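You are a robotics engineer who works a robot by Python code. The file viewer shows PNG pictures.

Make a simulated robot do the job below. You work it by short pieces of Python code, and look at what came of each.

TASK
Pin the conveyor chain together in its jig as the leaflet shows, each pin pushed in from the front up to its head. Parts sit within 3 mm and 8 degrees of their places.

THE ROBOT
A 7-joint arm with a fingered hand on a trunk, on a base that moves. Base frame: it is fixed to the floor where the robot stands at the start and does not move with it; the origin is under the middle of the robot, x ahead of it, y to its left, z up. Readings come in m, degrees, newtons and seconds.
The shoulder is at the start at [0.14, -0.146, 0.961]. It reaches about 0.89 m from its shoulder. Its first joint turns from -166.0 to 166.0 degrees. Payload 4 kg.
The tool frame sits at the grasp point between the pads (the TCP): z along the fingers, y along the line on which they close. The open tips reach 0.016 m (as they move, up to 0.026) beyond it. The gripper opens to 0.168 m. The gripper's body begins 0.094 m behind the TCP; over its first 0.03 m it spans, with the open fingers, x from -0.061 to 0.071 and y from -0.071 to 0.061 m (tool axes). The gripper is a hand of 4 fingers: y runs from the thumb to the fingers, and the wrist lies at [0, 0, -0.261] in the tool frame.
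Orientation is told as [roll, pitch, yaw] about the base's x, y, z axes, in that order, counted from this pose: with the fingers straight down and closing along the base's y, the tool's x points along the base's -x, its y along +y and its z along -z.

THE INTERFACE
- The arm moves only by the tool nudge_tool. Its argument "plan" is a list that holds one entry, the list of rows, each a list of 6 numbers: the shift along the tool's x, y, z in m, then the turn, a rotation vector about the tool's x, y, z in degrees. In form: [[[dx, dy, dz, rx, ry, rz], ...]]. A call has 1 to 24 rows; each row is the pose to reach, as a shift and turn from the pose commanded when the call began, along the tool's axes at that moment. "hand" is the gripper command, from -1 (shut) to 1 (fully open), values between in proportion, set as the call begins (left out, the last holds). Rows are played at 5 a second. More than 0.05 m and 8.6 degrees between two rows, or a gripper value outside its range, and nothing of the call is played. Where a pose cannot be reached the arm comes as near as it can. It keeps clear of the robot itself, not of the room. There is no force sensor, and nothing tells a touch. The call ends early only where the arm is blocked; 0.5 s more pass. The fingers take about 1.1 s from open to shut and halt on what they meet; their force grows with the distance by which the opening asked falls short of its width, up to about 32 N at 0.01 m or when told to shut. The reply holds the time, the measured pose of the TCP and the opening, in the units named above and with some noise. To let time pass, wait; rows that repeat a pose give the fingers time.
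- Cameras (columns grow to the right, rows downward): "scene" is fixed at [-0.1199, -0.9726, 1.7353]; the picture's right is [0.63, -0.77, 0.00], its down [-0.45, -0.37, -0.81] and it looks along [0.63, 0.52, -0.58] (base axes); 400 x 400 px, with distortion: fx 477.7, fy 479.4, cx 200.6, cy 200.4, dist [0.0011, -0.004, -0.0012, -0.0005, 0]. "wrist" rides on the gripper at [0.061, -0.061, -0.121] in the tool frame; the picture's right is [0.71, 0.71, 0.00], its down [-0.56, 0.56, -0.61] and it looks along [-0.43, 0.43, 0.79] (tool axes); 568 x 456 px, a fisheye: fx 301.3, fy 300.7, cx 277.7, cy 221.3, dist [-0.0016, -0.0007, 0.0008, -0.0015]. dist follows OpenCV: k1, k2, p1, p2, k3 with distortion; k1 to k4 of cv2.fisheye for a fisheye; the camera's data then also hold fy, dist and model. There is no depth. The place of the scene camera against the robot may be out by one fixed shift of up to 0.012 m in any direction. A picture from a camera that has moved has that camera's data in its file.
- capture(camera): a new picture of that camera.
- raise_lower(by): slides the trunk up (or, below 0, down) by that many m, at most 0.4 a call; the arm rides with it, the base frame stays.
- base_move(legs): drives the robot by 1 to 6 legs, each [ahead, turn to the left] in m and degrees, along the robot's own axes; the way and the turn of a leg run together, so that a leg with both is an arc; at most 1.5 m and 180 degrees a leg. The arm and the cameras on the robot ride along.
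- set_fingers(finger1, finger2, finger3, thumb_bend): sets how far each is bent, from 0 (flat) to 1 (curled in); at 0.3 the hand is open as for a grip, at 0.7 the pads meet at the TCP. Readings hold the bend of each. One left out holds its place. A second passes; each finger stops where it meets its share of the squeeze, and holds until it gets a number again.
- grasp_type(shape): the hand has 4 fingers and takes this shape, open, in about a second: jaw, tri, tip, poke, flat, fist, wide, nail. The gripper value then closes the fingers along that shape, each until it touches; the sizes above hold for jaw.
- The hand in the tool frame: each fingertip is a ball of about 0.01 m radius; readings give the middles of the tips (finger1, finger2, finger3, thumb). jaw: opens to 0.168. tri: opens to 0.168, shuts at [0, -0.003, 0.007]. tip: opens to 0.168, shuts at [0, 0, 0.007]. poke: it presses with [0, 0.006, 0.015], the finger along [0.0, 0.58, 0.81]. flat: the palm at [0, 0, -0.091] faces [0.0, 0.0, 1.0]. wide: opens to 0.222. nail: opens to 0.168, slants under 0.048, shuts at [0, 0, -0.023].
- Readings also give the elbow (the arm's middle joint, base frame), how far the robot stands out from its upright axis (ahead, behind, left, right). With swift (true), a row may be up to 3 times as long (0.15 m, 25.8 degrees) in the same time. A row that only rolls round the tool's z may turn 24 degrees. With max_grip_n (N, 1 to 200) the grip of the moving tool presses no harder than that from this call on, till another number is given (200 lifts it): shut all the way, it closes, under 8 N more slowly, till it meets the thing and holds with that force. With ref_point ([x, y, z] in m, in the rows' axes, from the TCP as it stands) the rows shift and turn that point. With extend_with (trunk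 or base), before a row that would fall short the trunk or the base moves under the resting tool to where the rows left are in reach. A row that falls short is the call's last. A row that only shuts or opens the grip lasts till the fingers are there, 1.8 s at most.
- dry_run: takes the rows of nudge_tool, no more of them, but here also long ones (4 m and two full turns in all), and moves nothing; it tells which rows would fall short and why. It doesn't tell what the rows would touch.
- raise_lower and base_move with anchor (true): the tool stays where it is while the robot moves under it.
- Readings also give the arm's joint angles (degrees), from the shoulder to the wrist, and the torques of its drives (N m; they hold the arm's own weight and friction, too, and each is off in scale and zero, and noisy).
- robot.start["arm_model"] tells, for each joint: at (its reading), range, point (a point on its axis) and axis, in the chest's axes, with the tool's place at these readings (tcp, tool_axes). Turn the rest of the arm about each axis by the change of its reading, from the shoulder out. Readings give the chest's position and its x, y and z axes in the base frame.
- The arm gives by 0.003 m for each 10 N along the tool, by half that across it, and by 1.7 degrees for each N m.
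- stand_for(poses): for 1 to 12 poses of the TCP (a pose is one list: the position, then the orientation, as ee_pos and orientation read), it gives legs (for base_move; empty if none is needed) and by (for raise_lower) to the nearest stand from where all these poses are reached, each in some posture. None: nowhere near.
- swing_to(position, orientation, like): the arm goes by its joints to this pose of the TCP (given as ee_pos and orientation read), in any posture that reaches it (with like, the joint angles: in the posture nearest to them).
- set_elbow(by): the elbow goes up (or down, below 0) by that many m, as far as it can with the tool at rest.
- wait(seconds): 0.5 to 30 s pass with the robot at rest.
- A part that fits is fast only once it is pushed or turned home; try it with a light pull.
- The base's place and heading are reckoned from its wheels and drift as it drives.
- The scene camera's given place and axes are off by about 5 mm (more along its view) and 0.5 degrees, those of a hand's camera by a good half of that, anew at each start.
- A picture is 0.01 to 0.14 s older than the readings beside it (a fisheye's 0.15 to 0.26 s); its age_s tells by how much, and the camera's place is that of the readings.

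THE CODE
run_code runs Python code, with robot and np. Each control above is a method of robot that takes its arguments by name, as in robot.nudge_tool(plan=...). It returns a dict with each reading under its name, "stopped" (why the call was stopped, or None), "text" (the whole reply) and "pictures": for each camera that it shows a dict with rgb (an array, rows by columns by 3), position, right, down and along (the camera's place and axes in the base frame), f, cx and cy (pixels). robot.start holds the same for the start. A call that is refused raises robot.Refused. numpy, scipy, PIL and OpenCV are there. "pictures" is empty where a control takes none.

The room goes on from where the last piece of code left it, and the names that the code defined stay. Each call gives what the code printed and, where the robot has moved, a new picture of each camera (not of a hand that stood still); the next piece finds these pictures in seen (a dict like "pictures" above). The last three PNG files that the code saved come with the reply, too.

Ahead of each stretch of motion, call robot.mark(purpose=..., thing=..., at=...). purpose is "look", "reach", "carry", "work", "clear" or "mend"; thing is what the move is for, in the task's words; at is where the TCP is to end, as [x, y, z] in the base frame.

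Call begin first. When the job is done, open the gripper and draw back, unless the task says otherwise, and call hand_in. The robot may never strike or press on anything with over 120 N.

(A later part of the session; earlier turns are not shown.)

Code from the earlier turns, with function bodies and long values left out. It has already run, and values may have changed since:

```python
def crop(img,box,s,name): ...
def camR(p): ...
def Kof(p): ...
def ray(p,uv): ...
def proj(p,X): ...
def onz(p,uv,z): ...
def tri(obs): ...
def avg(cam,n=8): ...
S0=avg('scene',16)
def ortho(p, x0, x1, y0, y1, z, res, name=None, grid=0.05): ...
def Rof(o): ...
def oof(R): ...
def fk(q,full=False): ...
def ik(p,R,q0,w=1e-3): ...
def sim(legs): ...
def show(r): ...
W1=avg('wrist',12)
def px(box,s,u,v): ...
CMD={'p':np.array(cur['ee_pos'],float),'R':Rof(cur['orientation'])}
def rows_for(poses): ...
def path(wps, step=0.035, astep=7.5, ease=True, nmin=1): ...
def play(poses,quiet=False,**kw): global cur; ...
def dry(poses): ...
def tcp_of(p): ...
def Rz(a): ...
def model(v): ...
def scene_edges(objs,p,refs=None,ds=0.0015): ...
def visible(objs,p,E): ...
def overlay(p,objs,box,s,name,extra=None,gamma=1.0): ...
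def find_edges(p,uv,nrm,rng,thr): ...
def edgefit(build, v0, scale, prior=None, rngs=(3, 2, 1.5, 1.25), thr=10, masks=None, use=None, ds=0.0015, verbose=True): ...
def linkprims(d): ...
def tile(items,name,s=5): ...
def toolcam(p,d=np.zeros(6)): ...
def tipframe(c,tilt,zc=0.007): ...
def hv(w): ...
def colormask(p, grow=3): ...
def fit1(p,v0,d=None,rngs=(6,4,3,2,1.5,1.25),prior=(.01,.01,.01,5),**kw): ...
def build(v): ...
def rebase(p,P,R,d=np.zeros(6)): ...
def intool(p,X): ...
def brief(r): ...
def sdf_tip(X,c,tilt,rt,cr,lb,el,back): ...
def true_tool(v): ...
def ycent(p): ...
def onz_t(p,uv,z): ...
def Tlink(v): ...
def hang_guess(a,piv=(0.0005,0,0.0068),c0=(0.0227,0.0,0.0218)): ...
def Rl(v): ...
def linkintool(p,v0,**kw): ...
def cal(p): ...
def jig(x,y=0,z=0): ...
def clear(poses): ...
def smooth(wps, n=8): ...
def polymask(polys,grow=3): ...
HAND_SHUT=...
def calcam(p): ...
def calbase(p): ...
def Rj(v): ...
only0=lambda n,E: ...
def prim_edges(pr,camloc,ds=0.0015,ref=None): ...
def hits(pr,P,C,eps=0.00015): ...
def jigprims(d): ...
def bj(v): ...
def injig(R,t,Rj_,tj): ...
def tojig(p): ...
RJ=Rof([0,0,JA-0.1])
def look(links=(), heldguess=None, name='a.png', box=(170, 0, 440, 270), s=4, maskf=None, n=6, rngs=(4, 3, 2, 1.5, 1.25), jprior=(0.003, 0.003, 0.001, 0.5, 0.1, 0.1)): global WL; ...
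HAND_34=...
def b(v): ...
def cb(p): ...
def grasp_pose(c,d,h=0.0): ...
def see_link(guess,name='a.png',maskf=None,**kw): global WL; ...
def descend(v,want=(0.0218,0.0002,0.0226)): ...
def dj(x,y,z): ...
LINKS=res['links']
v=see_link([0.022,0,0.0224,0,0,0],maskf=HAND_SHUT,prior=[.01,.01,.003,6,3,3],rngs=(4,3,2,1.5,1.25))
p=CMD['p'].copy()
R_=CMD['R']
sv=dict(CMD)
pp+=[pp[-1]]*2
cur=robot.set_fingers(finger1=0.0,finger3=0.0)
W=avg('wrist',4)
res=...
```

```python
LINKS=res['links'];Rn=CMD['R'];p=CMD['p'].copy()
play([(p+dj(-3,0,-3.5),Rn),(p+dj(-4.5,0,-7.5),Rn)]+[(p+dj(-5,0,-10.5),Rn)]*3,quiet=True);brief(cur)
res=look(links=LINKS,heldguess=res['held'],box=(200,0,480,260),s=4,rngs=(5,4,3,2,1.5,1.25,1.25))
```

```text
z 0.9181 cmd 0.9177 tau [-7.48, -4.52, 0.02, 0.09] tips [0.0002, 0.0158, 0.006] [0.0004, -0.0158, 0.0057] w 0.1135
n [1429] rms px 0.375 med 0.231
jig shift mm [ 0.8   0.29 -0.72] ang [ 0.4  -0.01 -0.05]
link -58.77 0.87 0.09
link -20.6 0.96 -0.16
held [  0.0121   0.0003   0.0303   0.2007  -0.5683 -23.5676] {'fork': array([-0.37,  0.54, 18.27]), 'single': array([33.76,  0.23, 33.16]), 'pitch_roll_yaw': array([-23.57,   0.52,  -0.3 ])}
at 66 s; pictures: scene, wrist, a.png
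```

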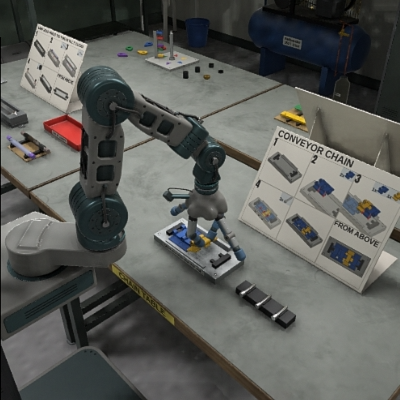

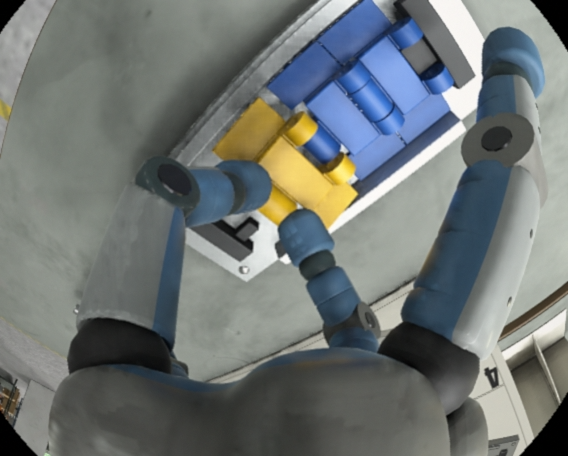

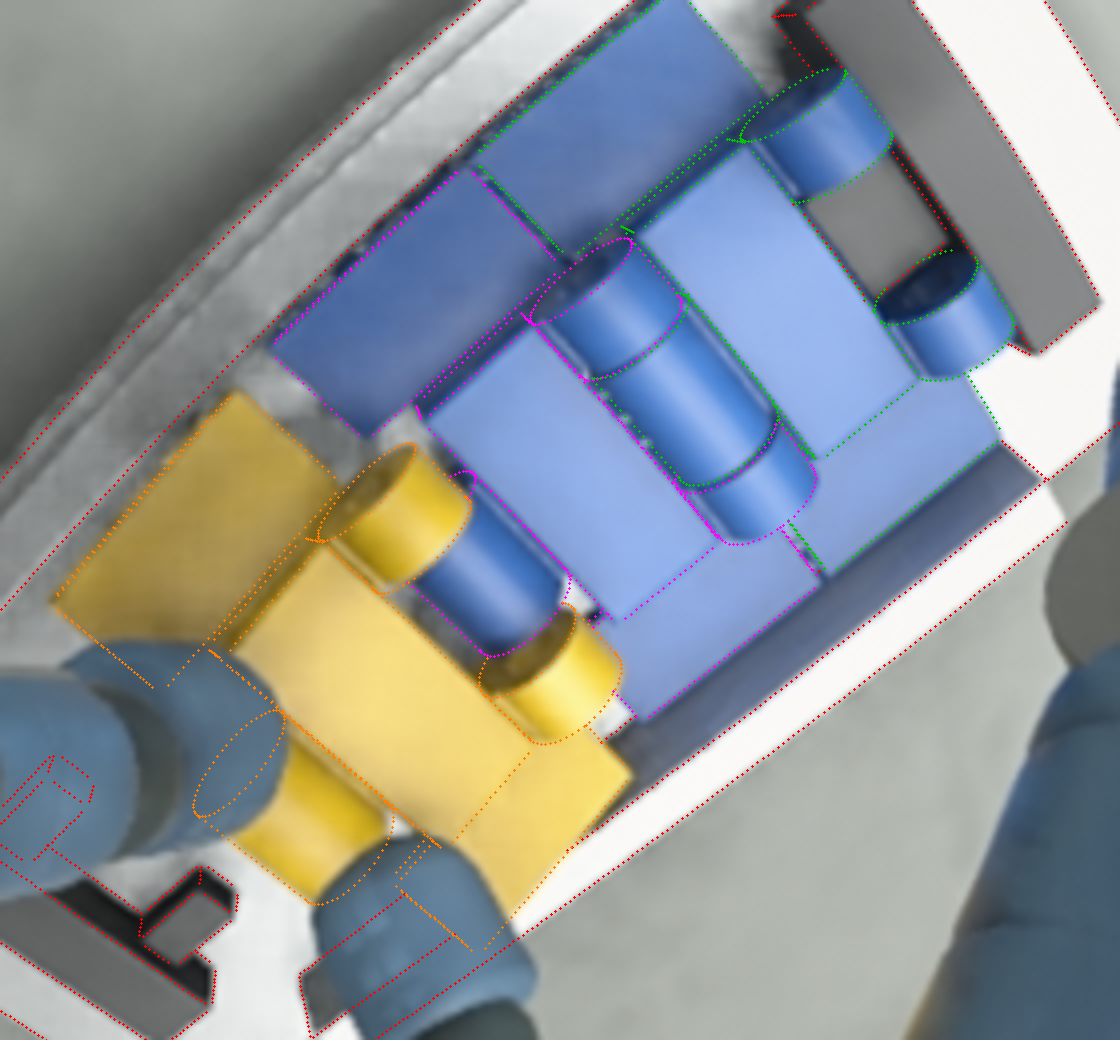

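```python
LINKS=res['links'];t=tojig(CMD['p'])*1e3;print(t);Rn=CMD['R'];y0=t[1]+0.1
rows=[(32.9,42.5),(33.0,37.5),(35.5,30.5),(37.3,25),(37.6,22.2),(37.0,22.2),(37.0,22.2),(37.0,22.2)]
play([(jig(x*1e-3,y0*1e-3,z*1e-3),Rn) for x,z in rows],quiet=True);brief(cur)
res=look(links=LINKS,heldguess=hang_guess(0,c0=(0.0206,0.0003,0.022)),box=(200,0,490,270),s=4,rngs=(5,4,3,2,1.5,1.25,1.25))
```

```text
[33.   0.5 47.5]
z 0.8942 cmd 0.8924 tau [-7.27, -3.54, -0.27, 0.21] tips [0.0002, 0.0158, 0.006] [0.0004, -0.0158, 0.0057] w 0.1135
n [1251] rms px 0.403 med 0.235
jig shift mm [ 0.07  0.45 -1.45] ang [ 0.44 -0.02  0.15]
link -58.92 0.82 0.09
link -20.8 0.88 0.02
held [ 0.0204 -0.0001  0.0222  0.1265 -0.0934 -1.3133] {'fork': array([-2.3 ,  0.07,  9.58]), 'single': array([34.92, -0.2 , 10.41]), 'pitch_roll_yaw': array([-1.28,  0.24, -0.41])}
at 68 s; pictures: scene, wrist, a.png
```

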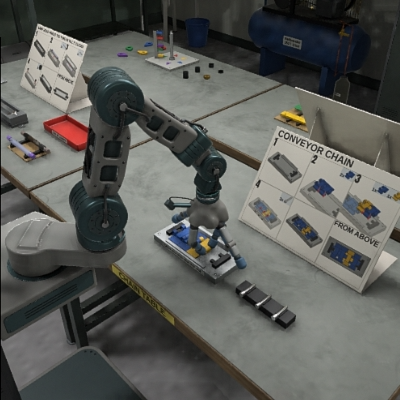

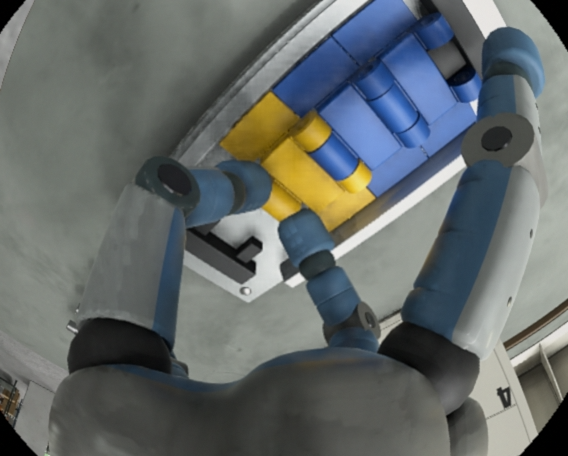

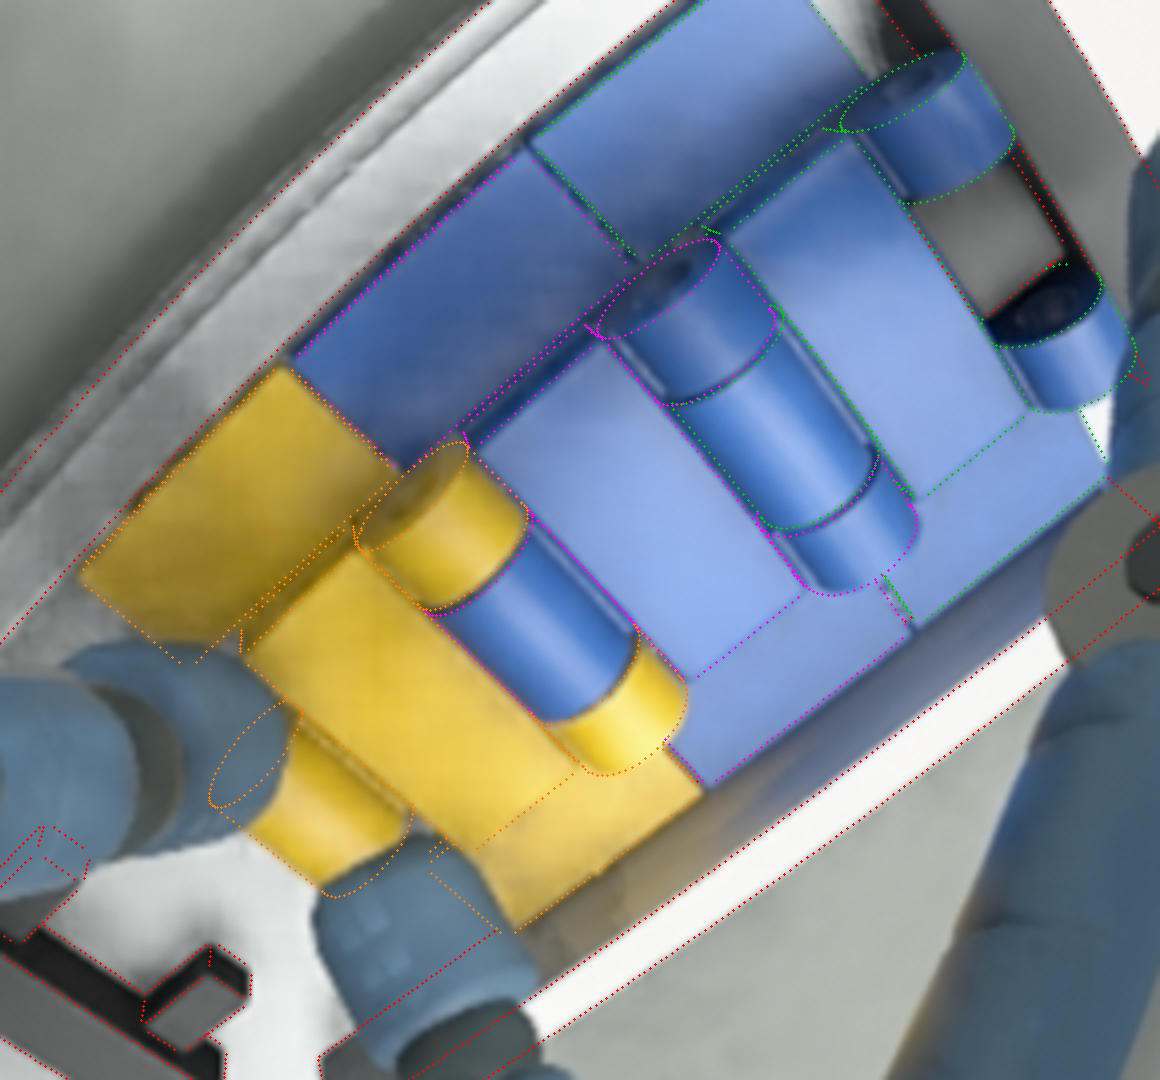

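```python
LINKS=res['links'];Rn=Rz(0.2)@CMD['R'];p=CMD['p']+dj(-0.8,0.3,0.6)
play([(p,Rn)]*2,quiet=True)
robot.mark(purpose='clear',thing='yellow link',at=(p+[0,0,0.04]).round(4).tolist())
play([(p,Rn)]*2+[(p+[0,0,z],Rn) for z in (0.006,0.02,0.034,0.038,0.038,0.038)],hand=hv(0.034),quiet=True);brief(cur)
res=look(links=LINKS+[(0.016,0.0004,0.0)],maskf=HAND_34,box=(170,0,480,290),s=4)
WJ3=WL;PJ3=(CMD['p'].copy(),CMD['R'].copy())
```

```text
z 0.9324 cmd 0.931 tau [-6.78, -4.96, 0.06, 0.08] tips [-0.0007, 0.0257, 0.0058] [0.0006, -0.0271, 0.0058] w 0.0363
n [1577] rms px 0.395 med 0.233
jig shift mm [ 0.82 -0.13 -0.87] ang [ 0.09 -0.02 -0.04]
link -58.72 0.77 0.05
link -20.85 0.91 0.16
link 16.94 0.67 -0.03
at 71 s; pictures: scene, wrist, a.png
```

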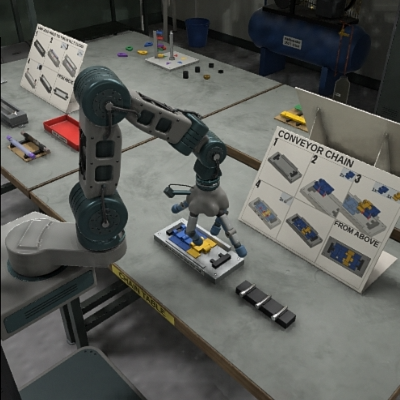

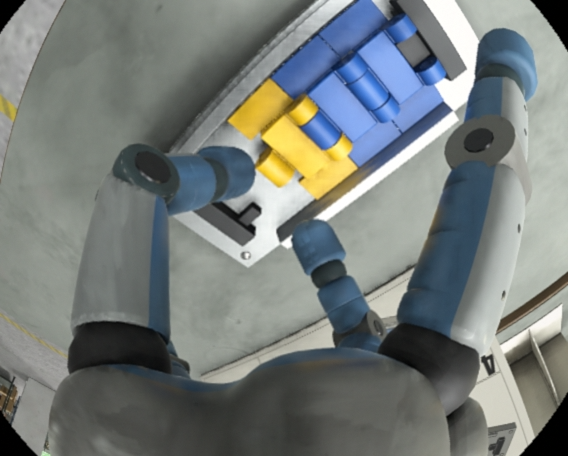

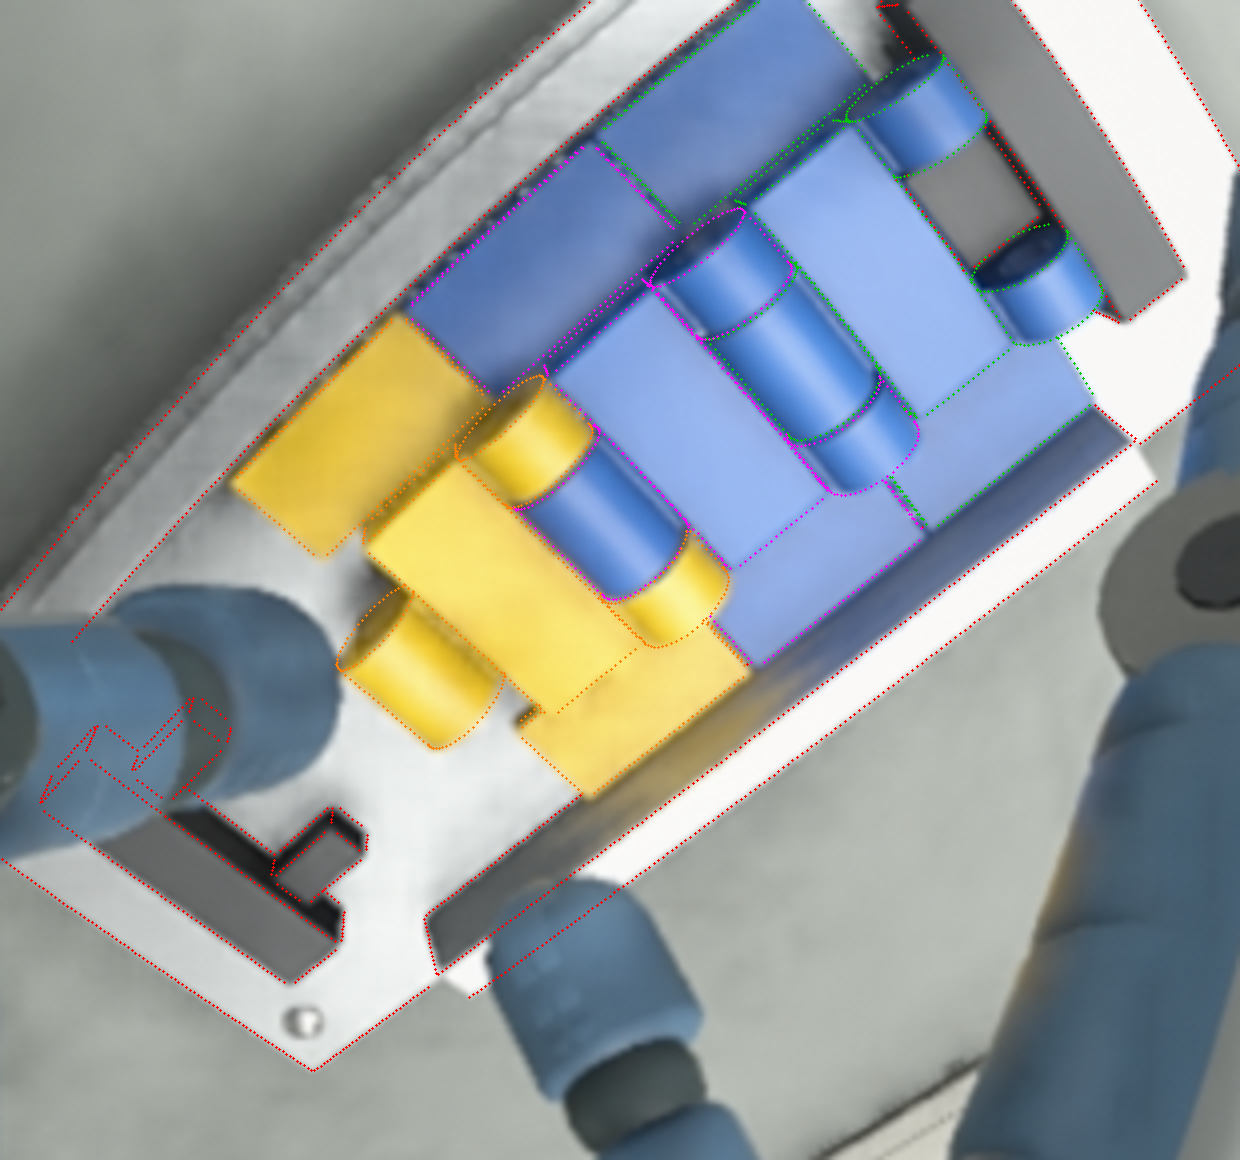

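```python
LINKS=res['links']
g,Rg=grasp_pose((0.5865,0.0815),-213,0.028)
pp=path(smooth([([0.66,-0.33,0.965],Rof([0,0,-104])),([0.69,-0.10,0.975],Rof([0,0,-160])),(g+[0.025,-0.025,0.05],Rof([0,0,-208])),(g,Rg)]),step=0.04,astep=7.5);pp+=[pp[-1]]*2
print(len(pp),clear(pp),g);dry(pp)
CH=np.array([0.2514,-0.1034,1.1003]);RC=Rz(-7.2)
qq=np.array(cur['joint angles'],float)
for p,R in pp[::2]:
    qq,e=ik(RC.T@(p-CH),RC.T@R,qq);print(qq.round(0),round(e,4))
```

```text
21 0.127 [0.5685 0.0932 0.9018]
every row is in reach
fingertips at the last pose, as now bent (base frame): [[0.673, 0.026, 0.915], [0.555, 0.072, 0.896], [0.465, 0.161, 0.915], [0.584, 0.116, 0.896]]
[ 46. -29.  -2. 133.  -0.  49. -15.] 0.0
[ 37. -29. -10. 136.  -0.  54.   4.] 0.0
[ 29. -27. -13. 138.  -0.  55.  25.] 0.0
[ 19. -25. -16. 140.  -0.  56.  47.] 0.0
[  9. -22. -19. 142.  -0.  56.  69.] 0.0
[ -2. -19. -21. 145.  -0.  57.  91.] 0.0
[ -9. -23. -23. 147.  -0.  56. 116.] 0.0
[ -8. -41. -21. 147.  -0.  54. 148.] 0.0
[-12. -49. -17. 147.  -0.  50. 172.] 0.0017
[-26. -31.  -6. 147.  -3.  44. 172.] 0.0265
[-26. -31.  -6. 147.  -3.  44. 172.] 0.0265
at 71 s; pictures: scene, wrist
```

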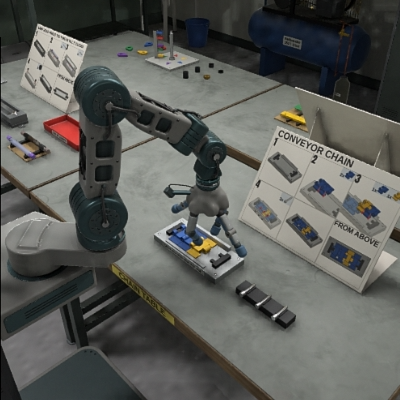

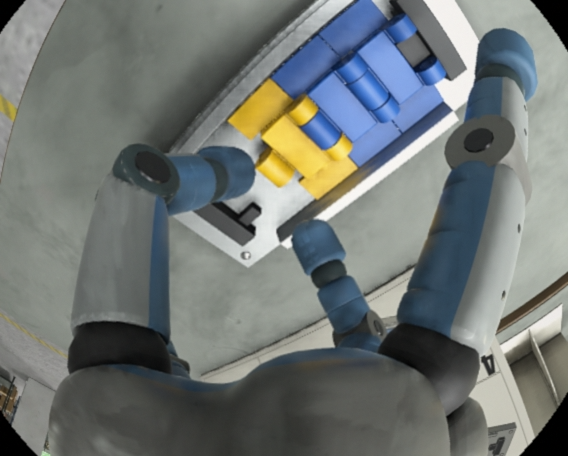

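```python
pp=path(smooth([([0.665,-0.33,0.965],Rof([0,0,-104])),([0.735,-0.09,0.975],Rof([0,0,-160])),(g+[0.05,-0.005,0.05],Rof([0,0,-206])),(g,Rg)]),step=0.04,astep=7.5);pp+=[pp[-1]]*2
print(len(pp),clear(pp));t=robot.dry_run(plan=[rows_for(pp)])['text'];print(t)
if t.startswith('every'):
    robot.mark(purpose='reach',thing='last blue link',at=(g-[0,0,0.028]).round(4).tolist())
    play(pp,hand=hv(0.038));print(cur['text'][-300:])
    v=see_link([0.0215,0,0.051,0,0,0])
```

```text
21 0.125
every row is in reach
fingertips at the last pose, as now bent (base frame): [[0.673, 0.026, 0.915], [0.555, 0.072, 0.896], [0.465, 0.161, 0.915], [0.584, 0.116, 0.896]]
{'stopped': None, 'clock': 77.6, 'ee_pos': [0.5682, 0.0925, 0.9023], 'orientation': [0.3, 0.1, 147.1], 'grip_width': 0.0362, 'bend': [0.04, 0.61, 0.04, 0.61], 'fingertips': [[0.1239, -0.0002, -0.0135], [-0.0002, 0.0282, 0.0066], [-0.1238, 0.0001, -0.0127], [-0.0006, -0.0287, 0.0075]], 'joint angles': [-91.2, 74.7, 0.0, 141.1, 0.4, 39.0, 132.1], 'joint torques': [-0.11, 0.11, -6.02, -4.0, 0.07, -0.09, 0.11], 'robot x, y, heading': [0.2514, -0.1009, -7.2], 'chest position': [0.251, -0.1033, 1.0997], 'trunk travel left (down, up)': [-0.585, 0.005]}
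cmd [0.5685 0.0932 0.9018] [  0.   0. 147.] err mm [-0.3 -0.7  0.5]
about the tool's z of: [40.0, -30.0]
trunk travel left (down, up): [-0.585, 0.005]
robot x, y, heading: [0.2514, -0.1009, -7.2]
stands out: [0.418, 0.256, 0.307, 0.267]
chest position: [0.251, -0.1033, 1.0997]
chest axes: [[0.9922, -0.1244, 0.0001], [0.1244, 0.9922, -0.0002], [-0.0001, 0.0002, 1.0]]
n [346] rms px 0.388 med 0.24
link in tool [ 0.0179 -0.0057  0.0513  3.1956 -0.0895 -0.2153]
at 78 s; pictures: scene, wrist, a.png
```

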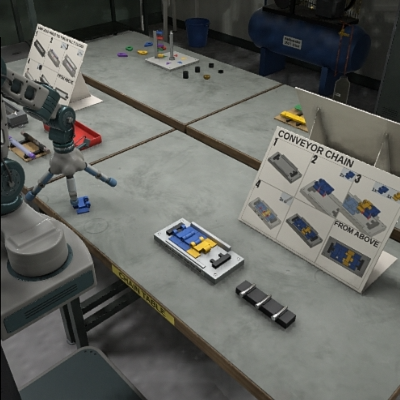

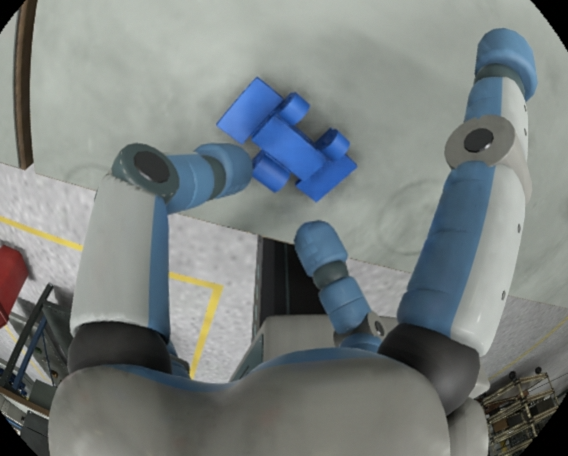

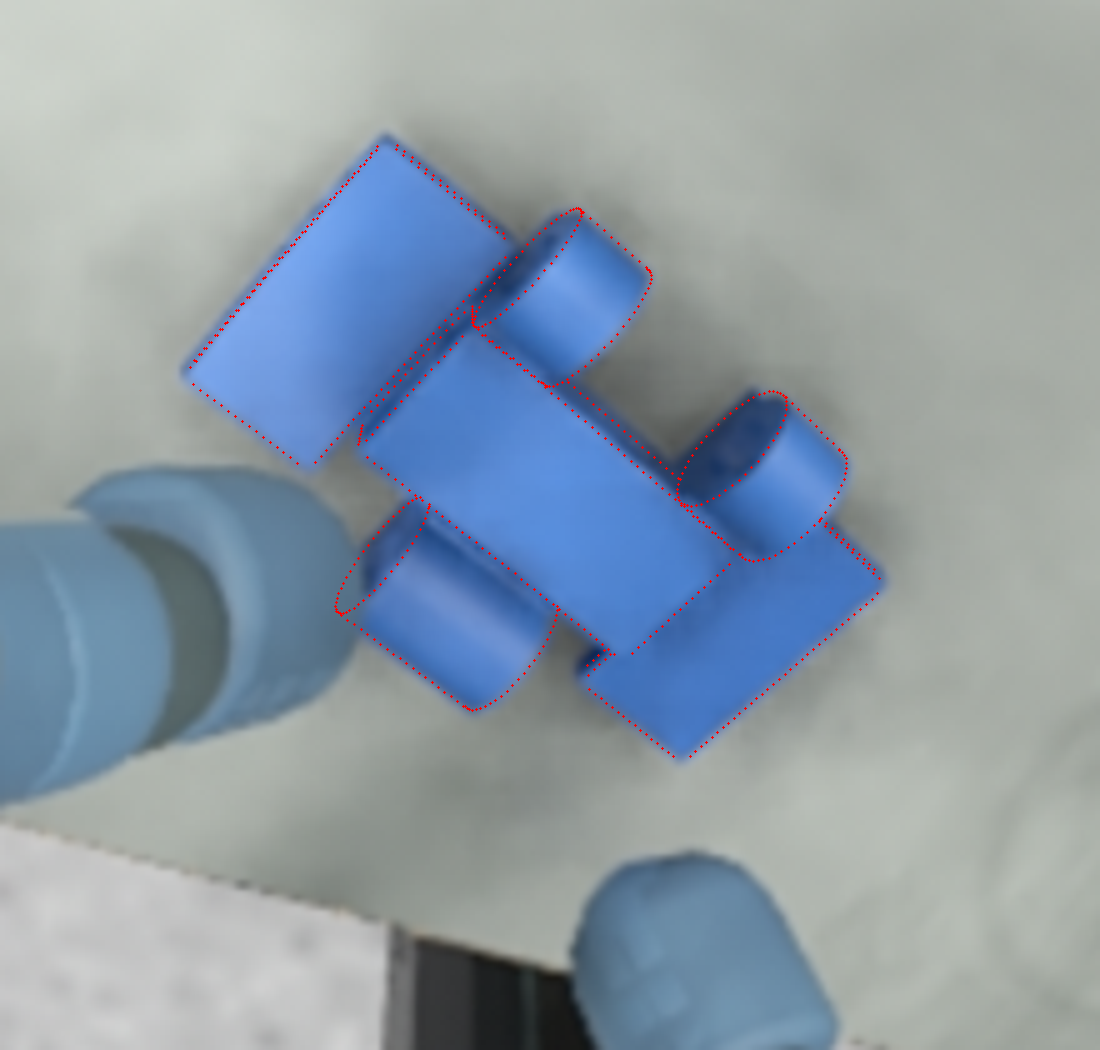

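```python
descend(v,want=(0.0215,0.0002,0.0231));brief(cur)
play([(CMD['p'],CMD['R'])]*2,hand=-1,quiet=True);brief(cur);print(cur['bend'])
v=see_link([0.0215,0,0.0224,0,0,0],maskf=HAND_SHUT,prior=[.01,.01,.003,6,3,3],rngs=(4,3,2,1.5,1.25));vg=v
```

```text
grasp [0.568  0.0991 0.8736]
z 0.8739 cmd 0.8736 tau [-7.99, -3.6, 0.02, -0.09] tips [-0.0002, 0.0282, 0.0066] [-0.0006, -0.0287, 0.0075] w 0.0362
z 0.874 cmd 0.8736 tau [-7.57, -3.72, 0.08, -0.01] tips [0.0007, 0.0168, 0.0072] [0.0, -0.0147, 0.0048] w 0.0151
[0.17, 0.66, 0.17, 0.66]
n [298] rms px 0.425 med 0.281
link in tool [0.0224 0.0002 0.0199 0.5056 3.4033 0.6556]
at 81 s; pictures: scene, wrist, a.png
```

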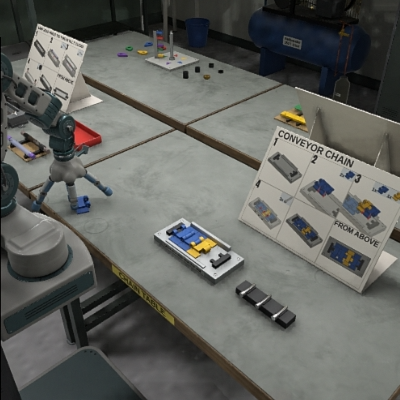

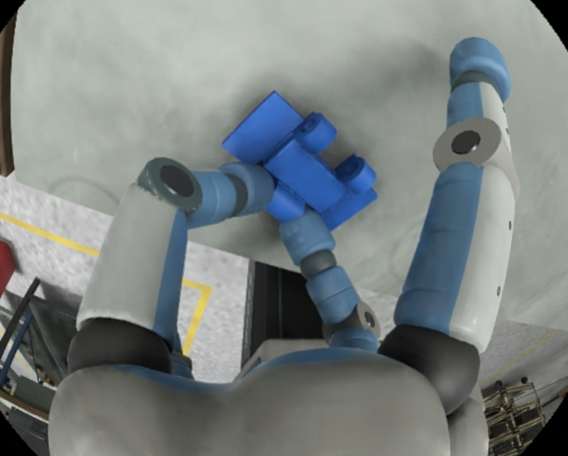

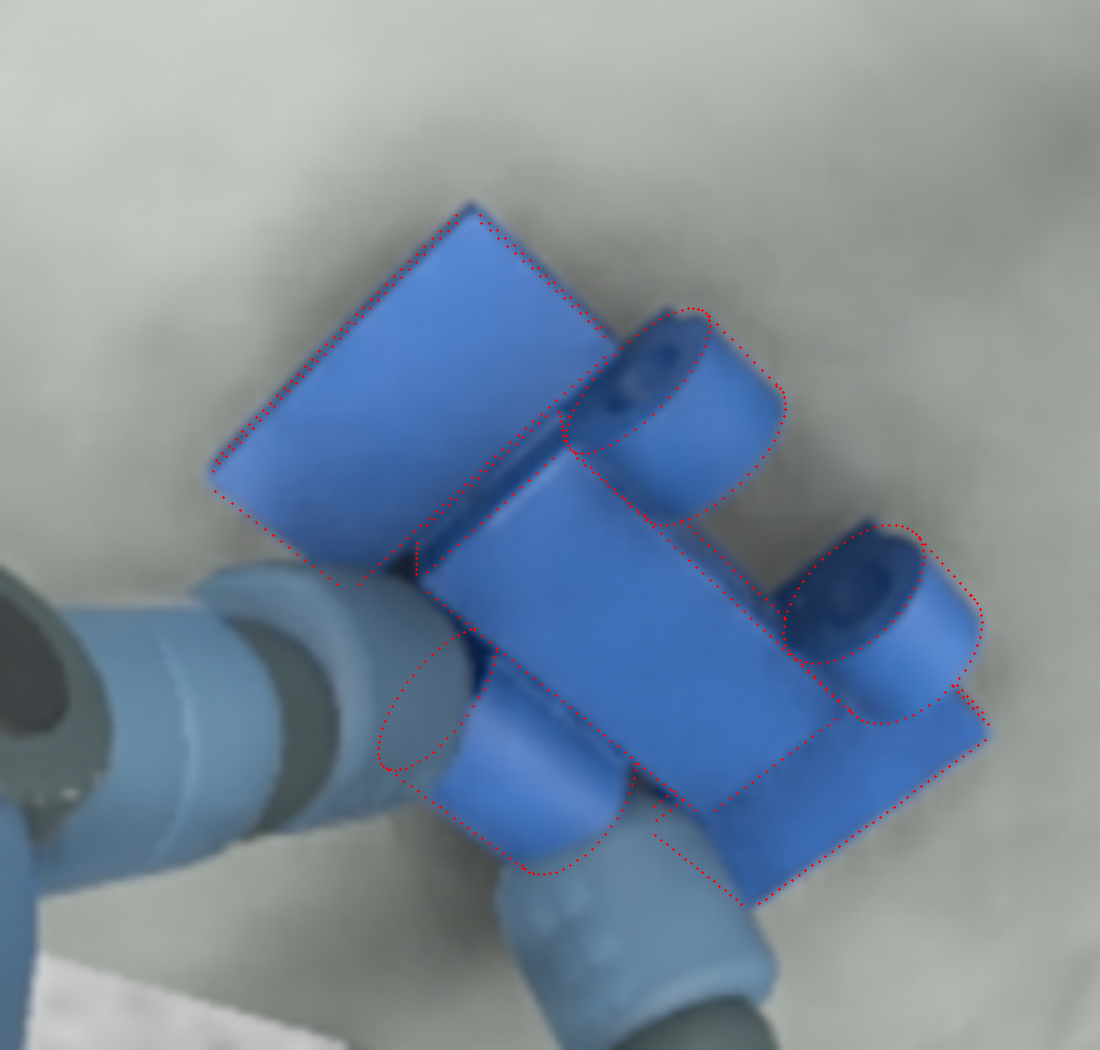

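```python
robot.mark(purpose='carry',thing='last blue link',at=jig(0.076,0,0.027).round(4).tolist())
p=CMD['p'].copy();R_=CMD['R']
pp=[(p+[0,0,0.005],R_),(p+[0.001,0,0.016],R_),(p+[0.006,-0.002,0.034],R_)]
sv=dict(CMD);CMD['p']=pp[-1][0]
pp+=path(smooth([(p+[0.06,-0.03,0.09],Rz(9)@R_),([0.705,-0.14,0.975],Rof([0,0,-150])),(jig(0.05,0,0.10),Rof([0,0,-102])),(jig(0.076,0.0005,0.058),RJ)]),step=0.042,astep=7.8);pp+=[pp[-1]]*2
CMD.update(sv)
print(len(pp),clear(pp));t=robot.dry_run(plan=[rows_for(pp[:24])])['text'];print(t)
assert len(pp)<=24 and clear(pp)>0.04 and t.startswith('every')
cur=robot.set_fingers(finger1=0.0,finger3=0.0)
play(pp)
W=avg('wrist',4)
for a in (10,18,26,34):
    v3,(q,o)=linkintool(W,hang_guess(a,c0=(0.0222,0.0003,0.021)),rngs=(5,3,2,1.5));print(a,v3)
```

```text
23 0.122
every row is in reach
fingertips at the last pose, as now bent (base frame): [[0.658, -0.299, 0.931], [0.661, -0.411, 0.922], [0.63, -0.518, 0.93], [0.629, -0.407, 0.924]]
{'stopped': None, 'clock': 86.5, 'ee_pos': [0.6438, -0.4091, 0.9285], 'orientation': [-0.2, -0.1, -97.4], 'grip_width': 0.1141, 'bend': [0.0, 0.67, 0.0, 0.66], 'fingertips': [[0.1258, -0.0001, -0.016], [-0.0006, 0.0164, 0.0059], [-0.1277, 0.0007, -0.0158], [-0.0003, -0.0151, 0.0055]], 'joint angles': [-40.0, 96.1, 31.6, 88.7, 0.4, 59.7, -56.1], 'joint torques': [-0.43, 0.17, -14.09, -5.55, 0.16, 0.1, 0.07], 'robot x, y, heading': [0.2514, -0.1009, -7.2], 'chest position': [0.2521, -0.1022, 1.0987], 'trunk travel left (down, up)': [-0.585, 0.005]}
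cmd [ 0.6436 -0.4086  0.9282] [  0.     0.   -97.44] err mm [ 0.2 -0.5  0.3]
n [201] rms px 0.6 med 0.358
10 [  0.0182  -0.0012   0.025   -3.4771   3.9915 -10.123 ]
n [295] rms px 0.545 med 0.344
18 [  0.0148  -0.0004   0.0275  -0.4321   1.4111 -26.6019]
n [306] rms px 0.563 med 0.378
26 [  0.0146  -0.0002   0.0283  -0.1582   1.056  -24.5584]
n [293] rms px 0.564 med 0.359
34 [  0.0148  -0.0004   0.0274  -0.5266   1.3965 -26.8571]
at 87 s; pictures: scene, wrist
```

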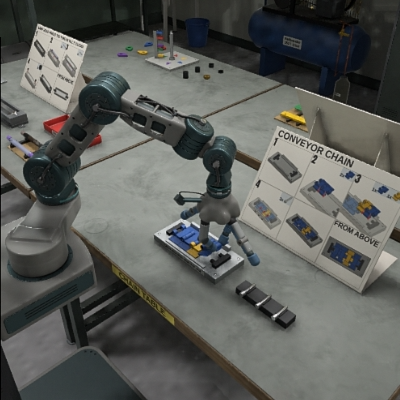

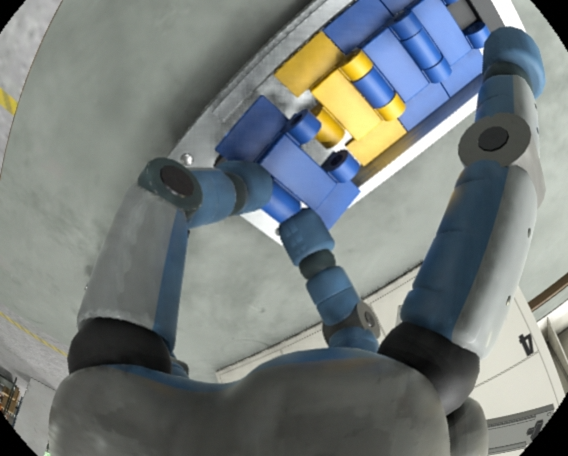

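```python
res=look(links=LINKS,heldguess=[0.0146,-0.0002,0.0283,-0.15,1.0,-24.5],box=(170,0,480,260),s=4,rngs=(5,4,3,2,1.5,1.25,1.25))
```

```text
n [1355] rms px 0.437 med 0.283
jig shift mm [ 0.47 -0.89 -0.19] ang [0.35 0.07 0.19]
link -59.11 0.96 -0.04
link -21.48 1.13 0.31
link 16.27 0.75 0.01
held [  0.0146  -0.0001   0.0291   0.0917   0.9084 -22.5394] {'fork': array([40.47,  1.  , 29.88]), 'single': array([74.85,  0.96, 44.18]), 'pitch_roll_yaw': array([-22.59,  -0.71,  -0.36])}
at 87 s; pictures: a.png
```

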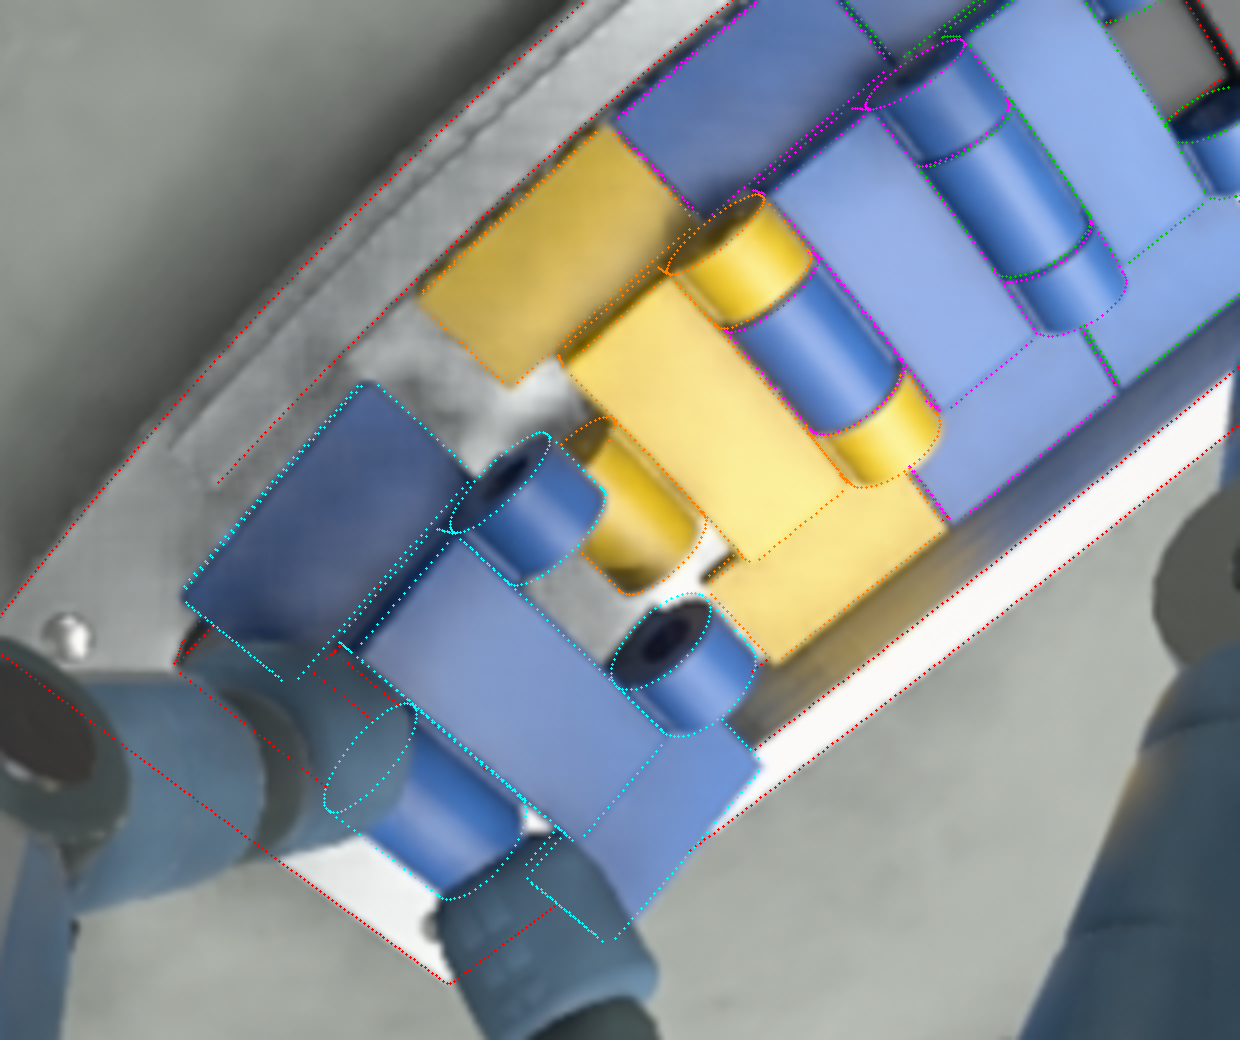

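```python
LINKS=res['links'];Rn=Rz(0.3)@CMD['R'];p=CMD['p'].copy()
play([(p+dj(-2,-0.45,-3),Rn),(p+dj(-3.2,-0.45,-7.5),Rn)]+[(p+dj(-3.7,-0.45,-10.5),Rn)]*3,quiet=True);brief(cur)
res=look(links=LINKS,heldguess=res['held'],box=(170,0,480,260),s=4,rngs=(5,4,3,2,1.5,1.25,1.25))
```

```text
z 0.9184 cmd 0.9177 tau [-14.26, -5.47, 0.05, 0.09] tips [-0.0006, 0.0164, 0.0059] [-0.0003, -0.0151, 0.0055] w 0.1141
n [1340] rms px 0.425 med 0.265
jig shift mm [ 0.65 -0.23 -0.47] ang [ 0.03  0.29 -0.18]
link -59.11 0.84 0.36
link -21.44 1.08 0.27
link 16.33 0.74 0.03
held [  0.0139  -0.0002   0.0287  -0.1821   0.7535 -27.0332] {'fork': array([37.17,  0.08, 18.58]), 'single': array([70.25,  0.34, 35.68]), 'pitch_roll_yaw': array([-27.35,  -0.89,  -0.02])}
at 88 s; pictures: scene, wrist, a.png
```

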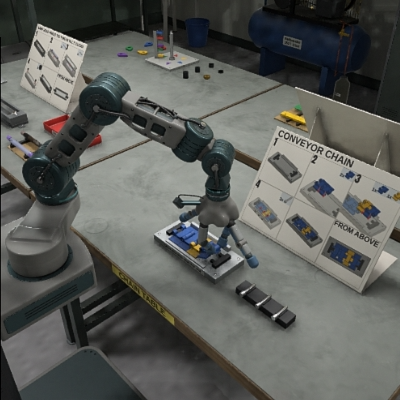

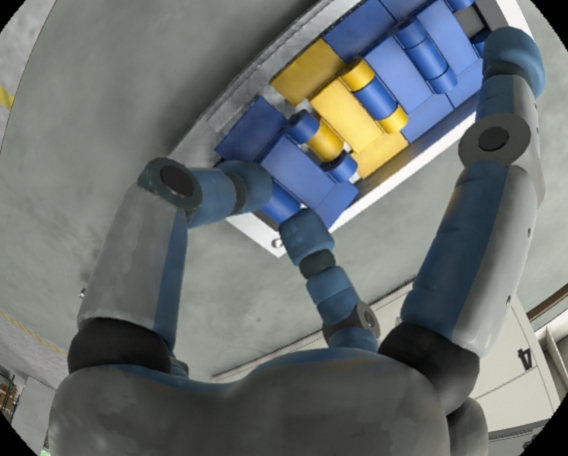

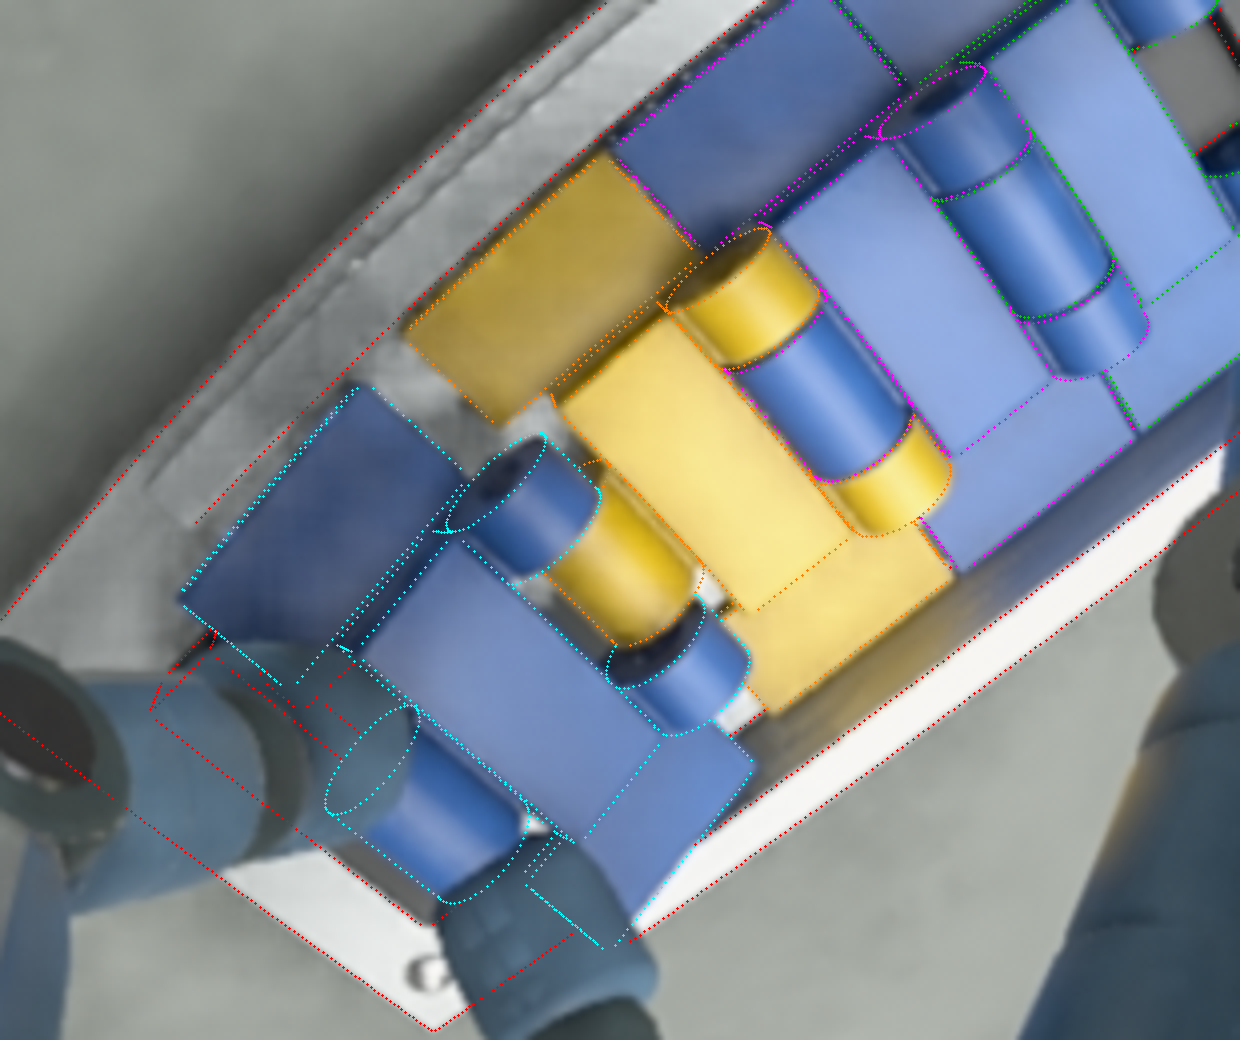

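```python
LINKS=res['links'];t=tojig(CMD['p'])*1e3;print(t);Rn=CMD['R'];y0=t[1]+0.3
rows=[(71.7,42.5),(71.6,37.8),(73.9,31.5),(75.2,27.0),(75.2,26.5),(75.2,26.5),(75.2,26.5)]
play([(jig(x*1e-3,y0*1e-3,z*1e-3),Rn) for x,z in rows],quiet=True);brief(cur)
res=look(links=LINKS,heldguess=hang_guess(7,c0=(0.0222,0.0003,0.021)),box=(170,0,490,270),s=4,rngs=(5,4,3,2,1.5,1.25,1.25))
```

```text
[72.3   0.05 47.5 ]
z 0.8973 cmd 0.8967 tau [-13.81, -5.26, 0.06, 0.16] tips [-0.0006, 0.0164, 0.0059] [0.0003, -0.0159, 0.0053] w 0.1141
n [1254] rms px 0.441 med 0.246
jig shift mm [ 0.16  0.45 -1.23] ang [0.07 0.23 0.  ]
link -59.16 1.02 0.21
link -21.4 1.02 0.61
link 16.41 0.8 0.03
held [ 0.0202  0.0006  0.0235 -0.3551  0.4452 -6.7374] {'fork': array([35.36,  0.43, 10.7 ]), 'single': array([72.32,  0.32, 15.21]), 'pitch_roll_yaw': array([-6.96, -0.41, -0.23])}
at 89 s; pictures: scene, wrist, a.png
```

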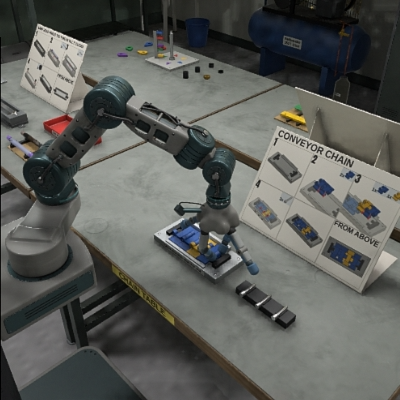

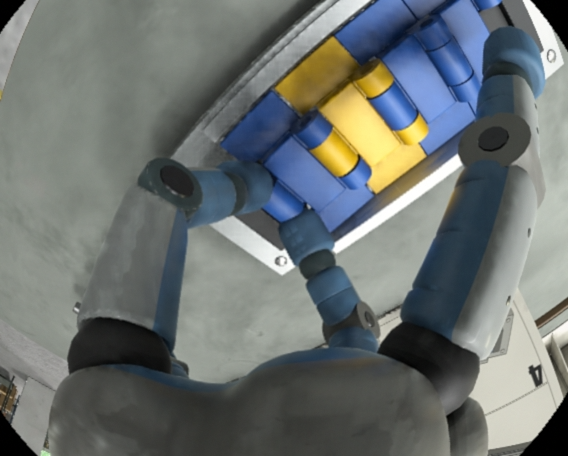

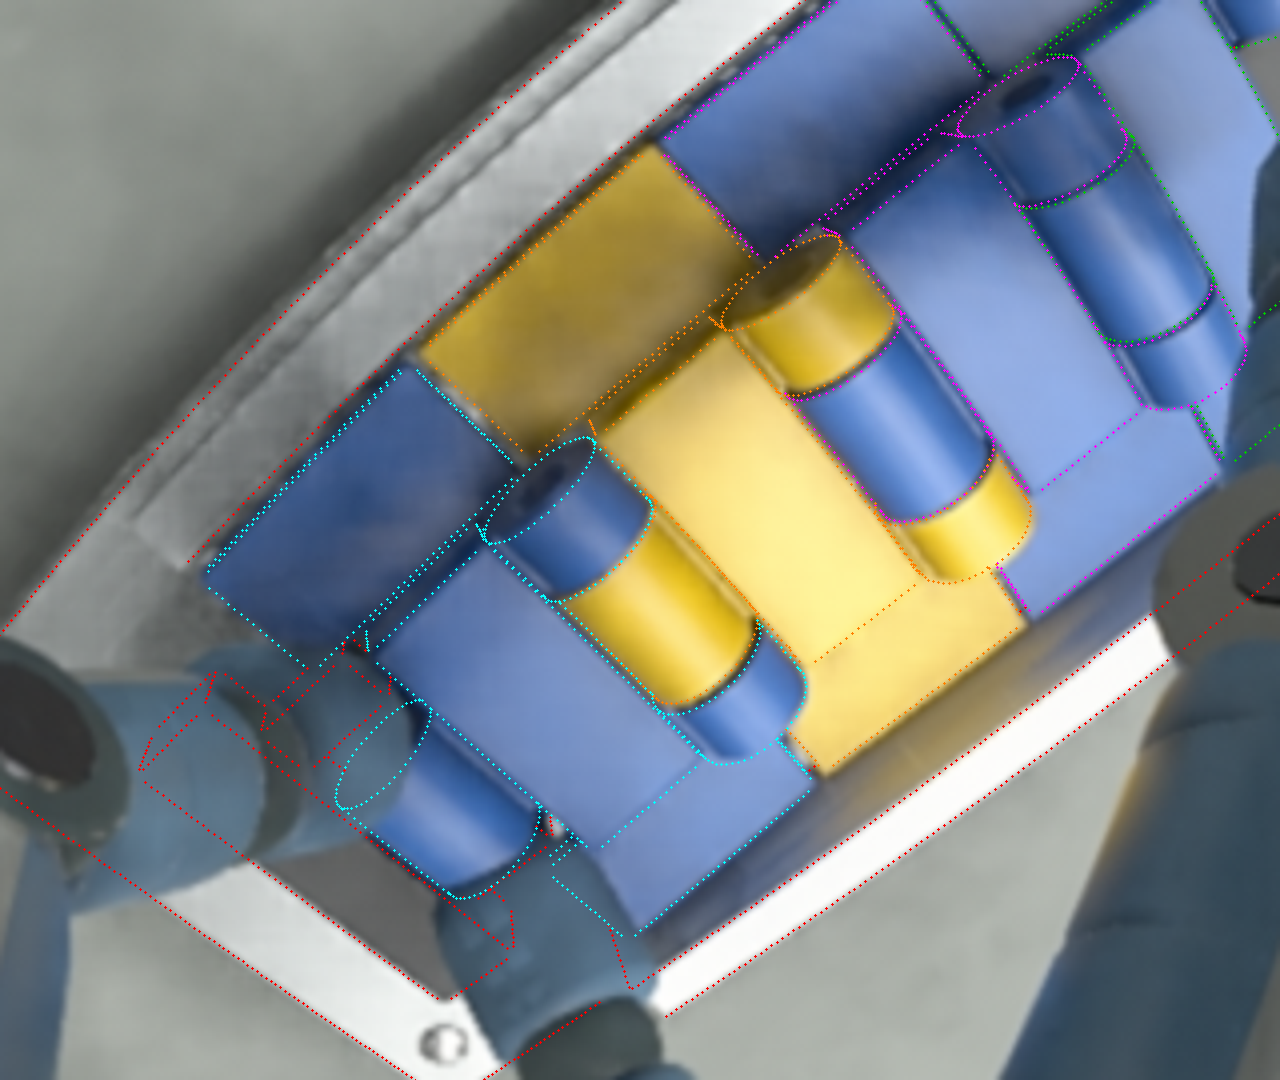

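```python
LINKS=res['links'];Rn=CMD['R'];p=CMD['p'].copy()
robot.mark(purpose='clear',thing='last blue link',at=(p+[0,0,0.04]).round(4).tolist())
play([(p,Rn)]*2+[(p+[0,0,z],Rn) for z in (0.006,0.02,0.034,0.038,0.038,0.038)],hand=hv(0.034),quiet=True);brief(cur)
res=look(links=LINKS+[(0.0541,0.0005,0.0)],maskf=HAND_34,box=(170,0,480,290),s=4)
WJ4=WL;PJ4=(CMD['p'].copy(),CMD['R'].copy())
crop(W1['rgb'],(40,0,135,50),12,'b.png')
crop(S0['rgb'],(228,272,305,335),14,'c.png')
```

```text
z 0.9345 cmd 0.9347 tau [-13.42, -5.81, 0.08, 0.07] tips [-0.0009, 0.0266, 0.0075] [0.0001, -0.0267, 0.0073] w 0.034
n [1559] rms px 0.408 med 0.244
jig shift mm [ 0.13  0.78 -0.15] ang [ 0.03  0.15 -0.34]
link -59.0 0.83 0.35
link -21.31 1.01 0.59
link 16.49 0.69 0.06
link 55.08 0.65 0.16
at 92 s; pictures: scene, wrist, a.png, b.png, c.png
```

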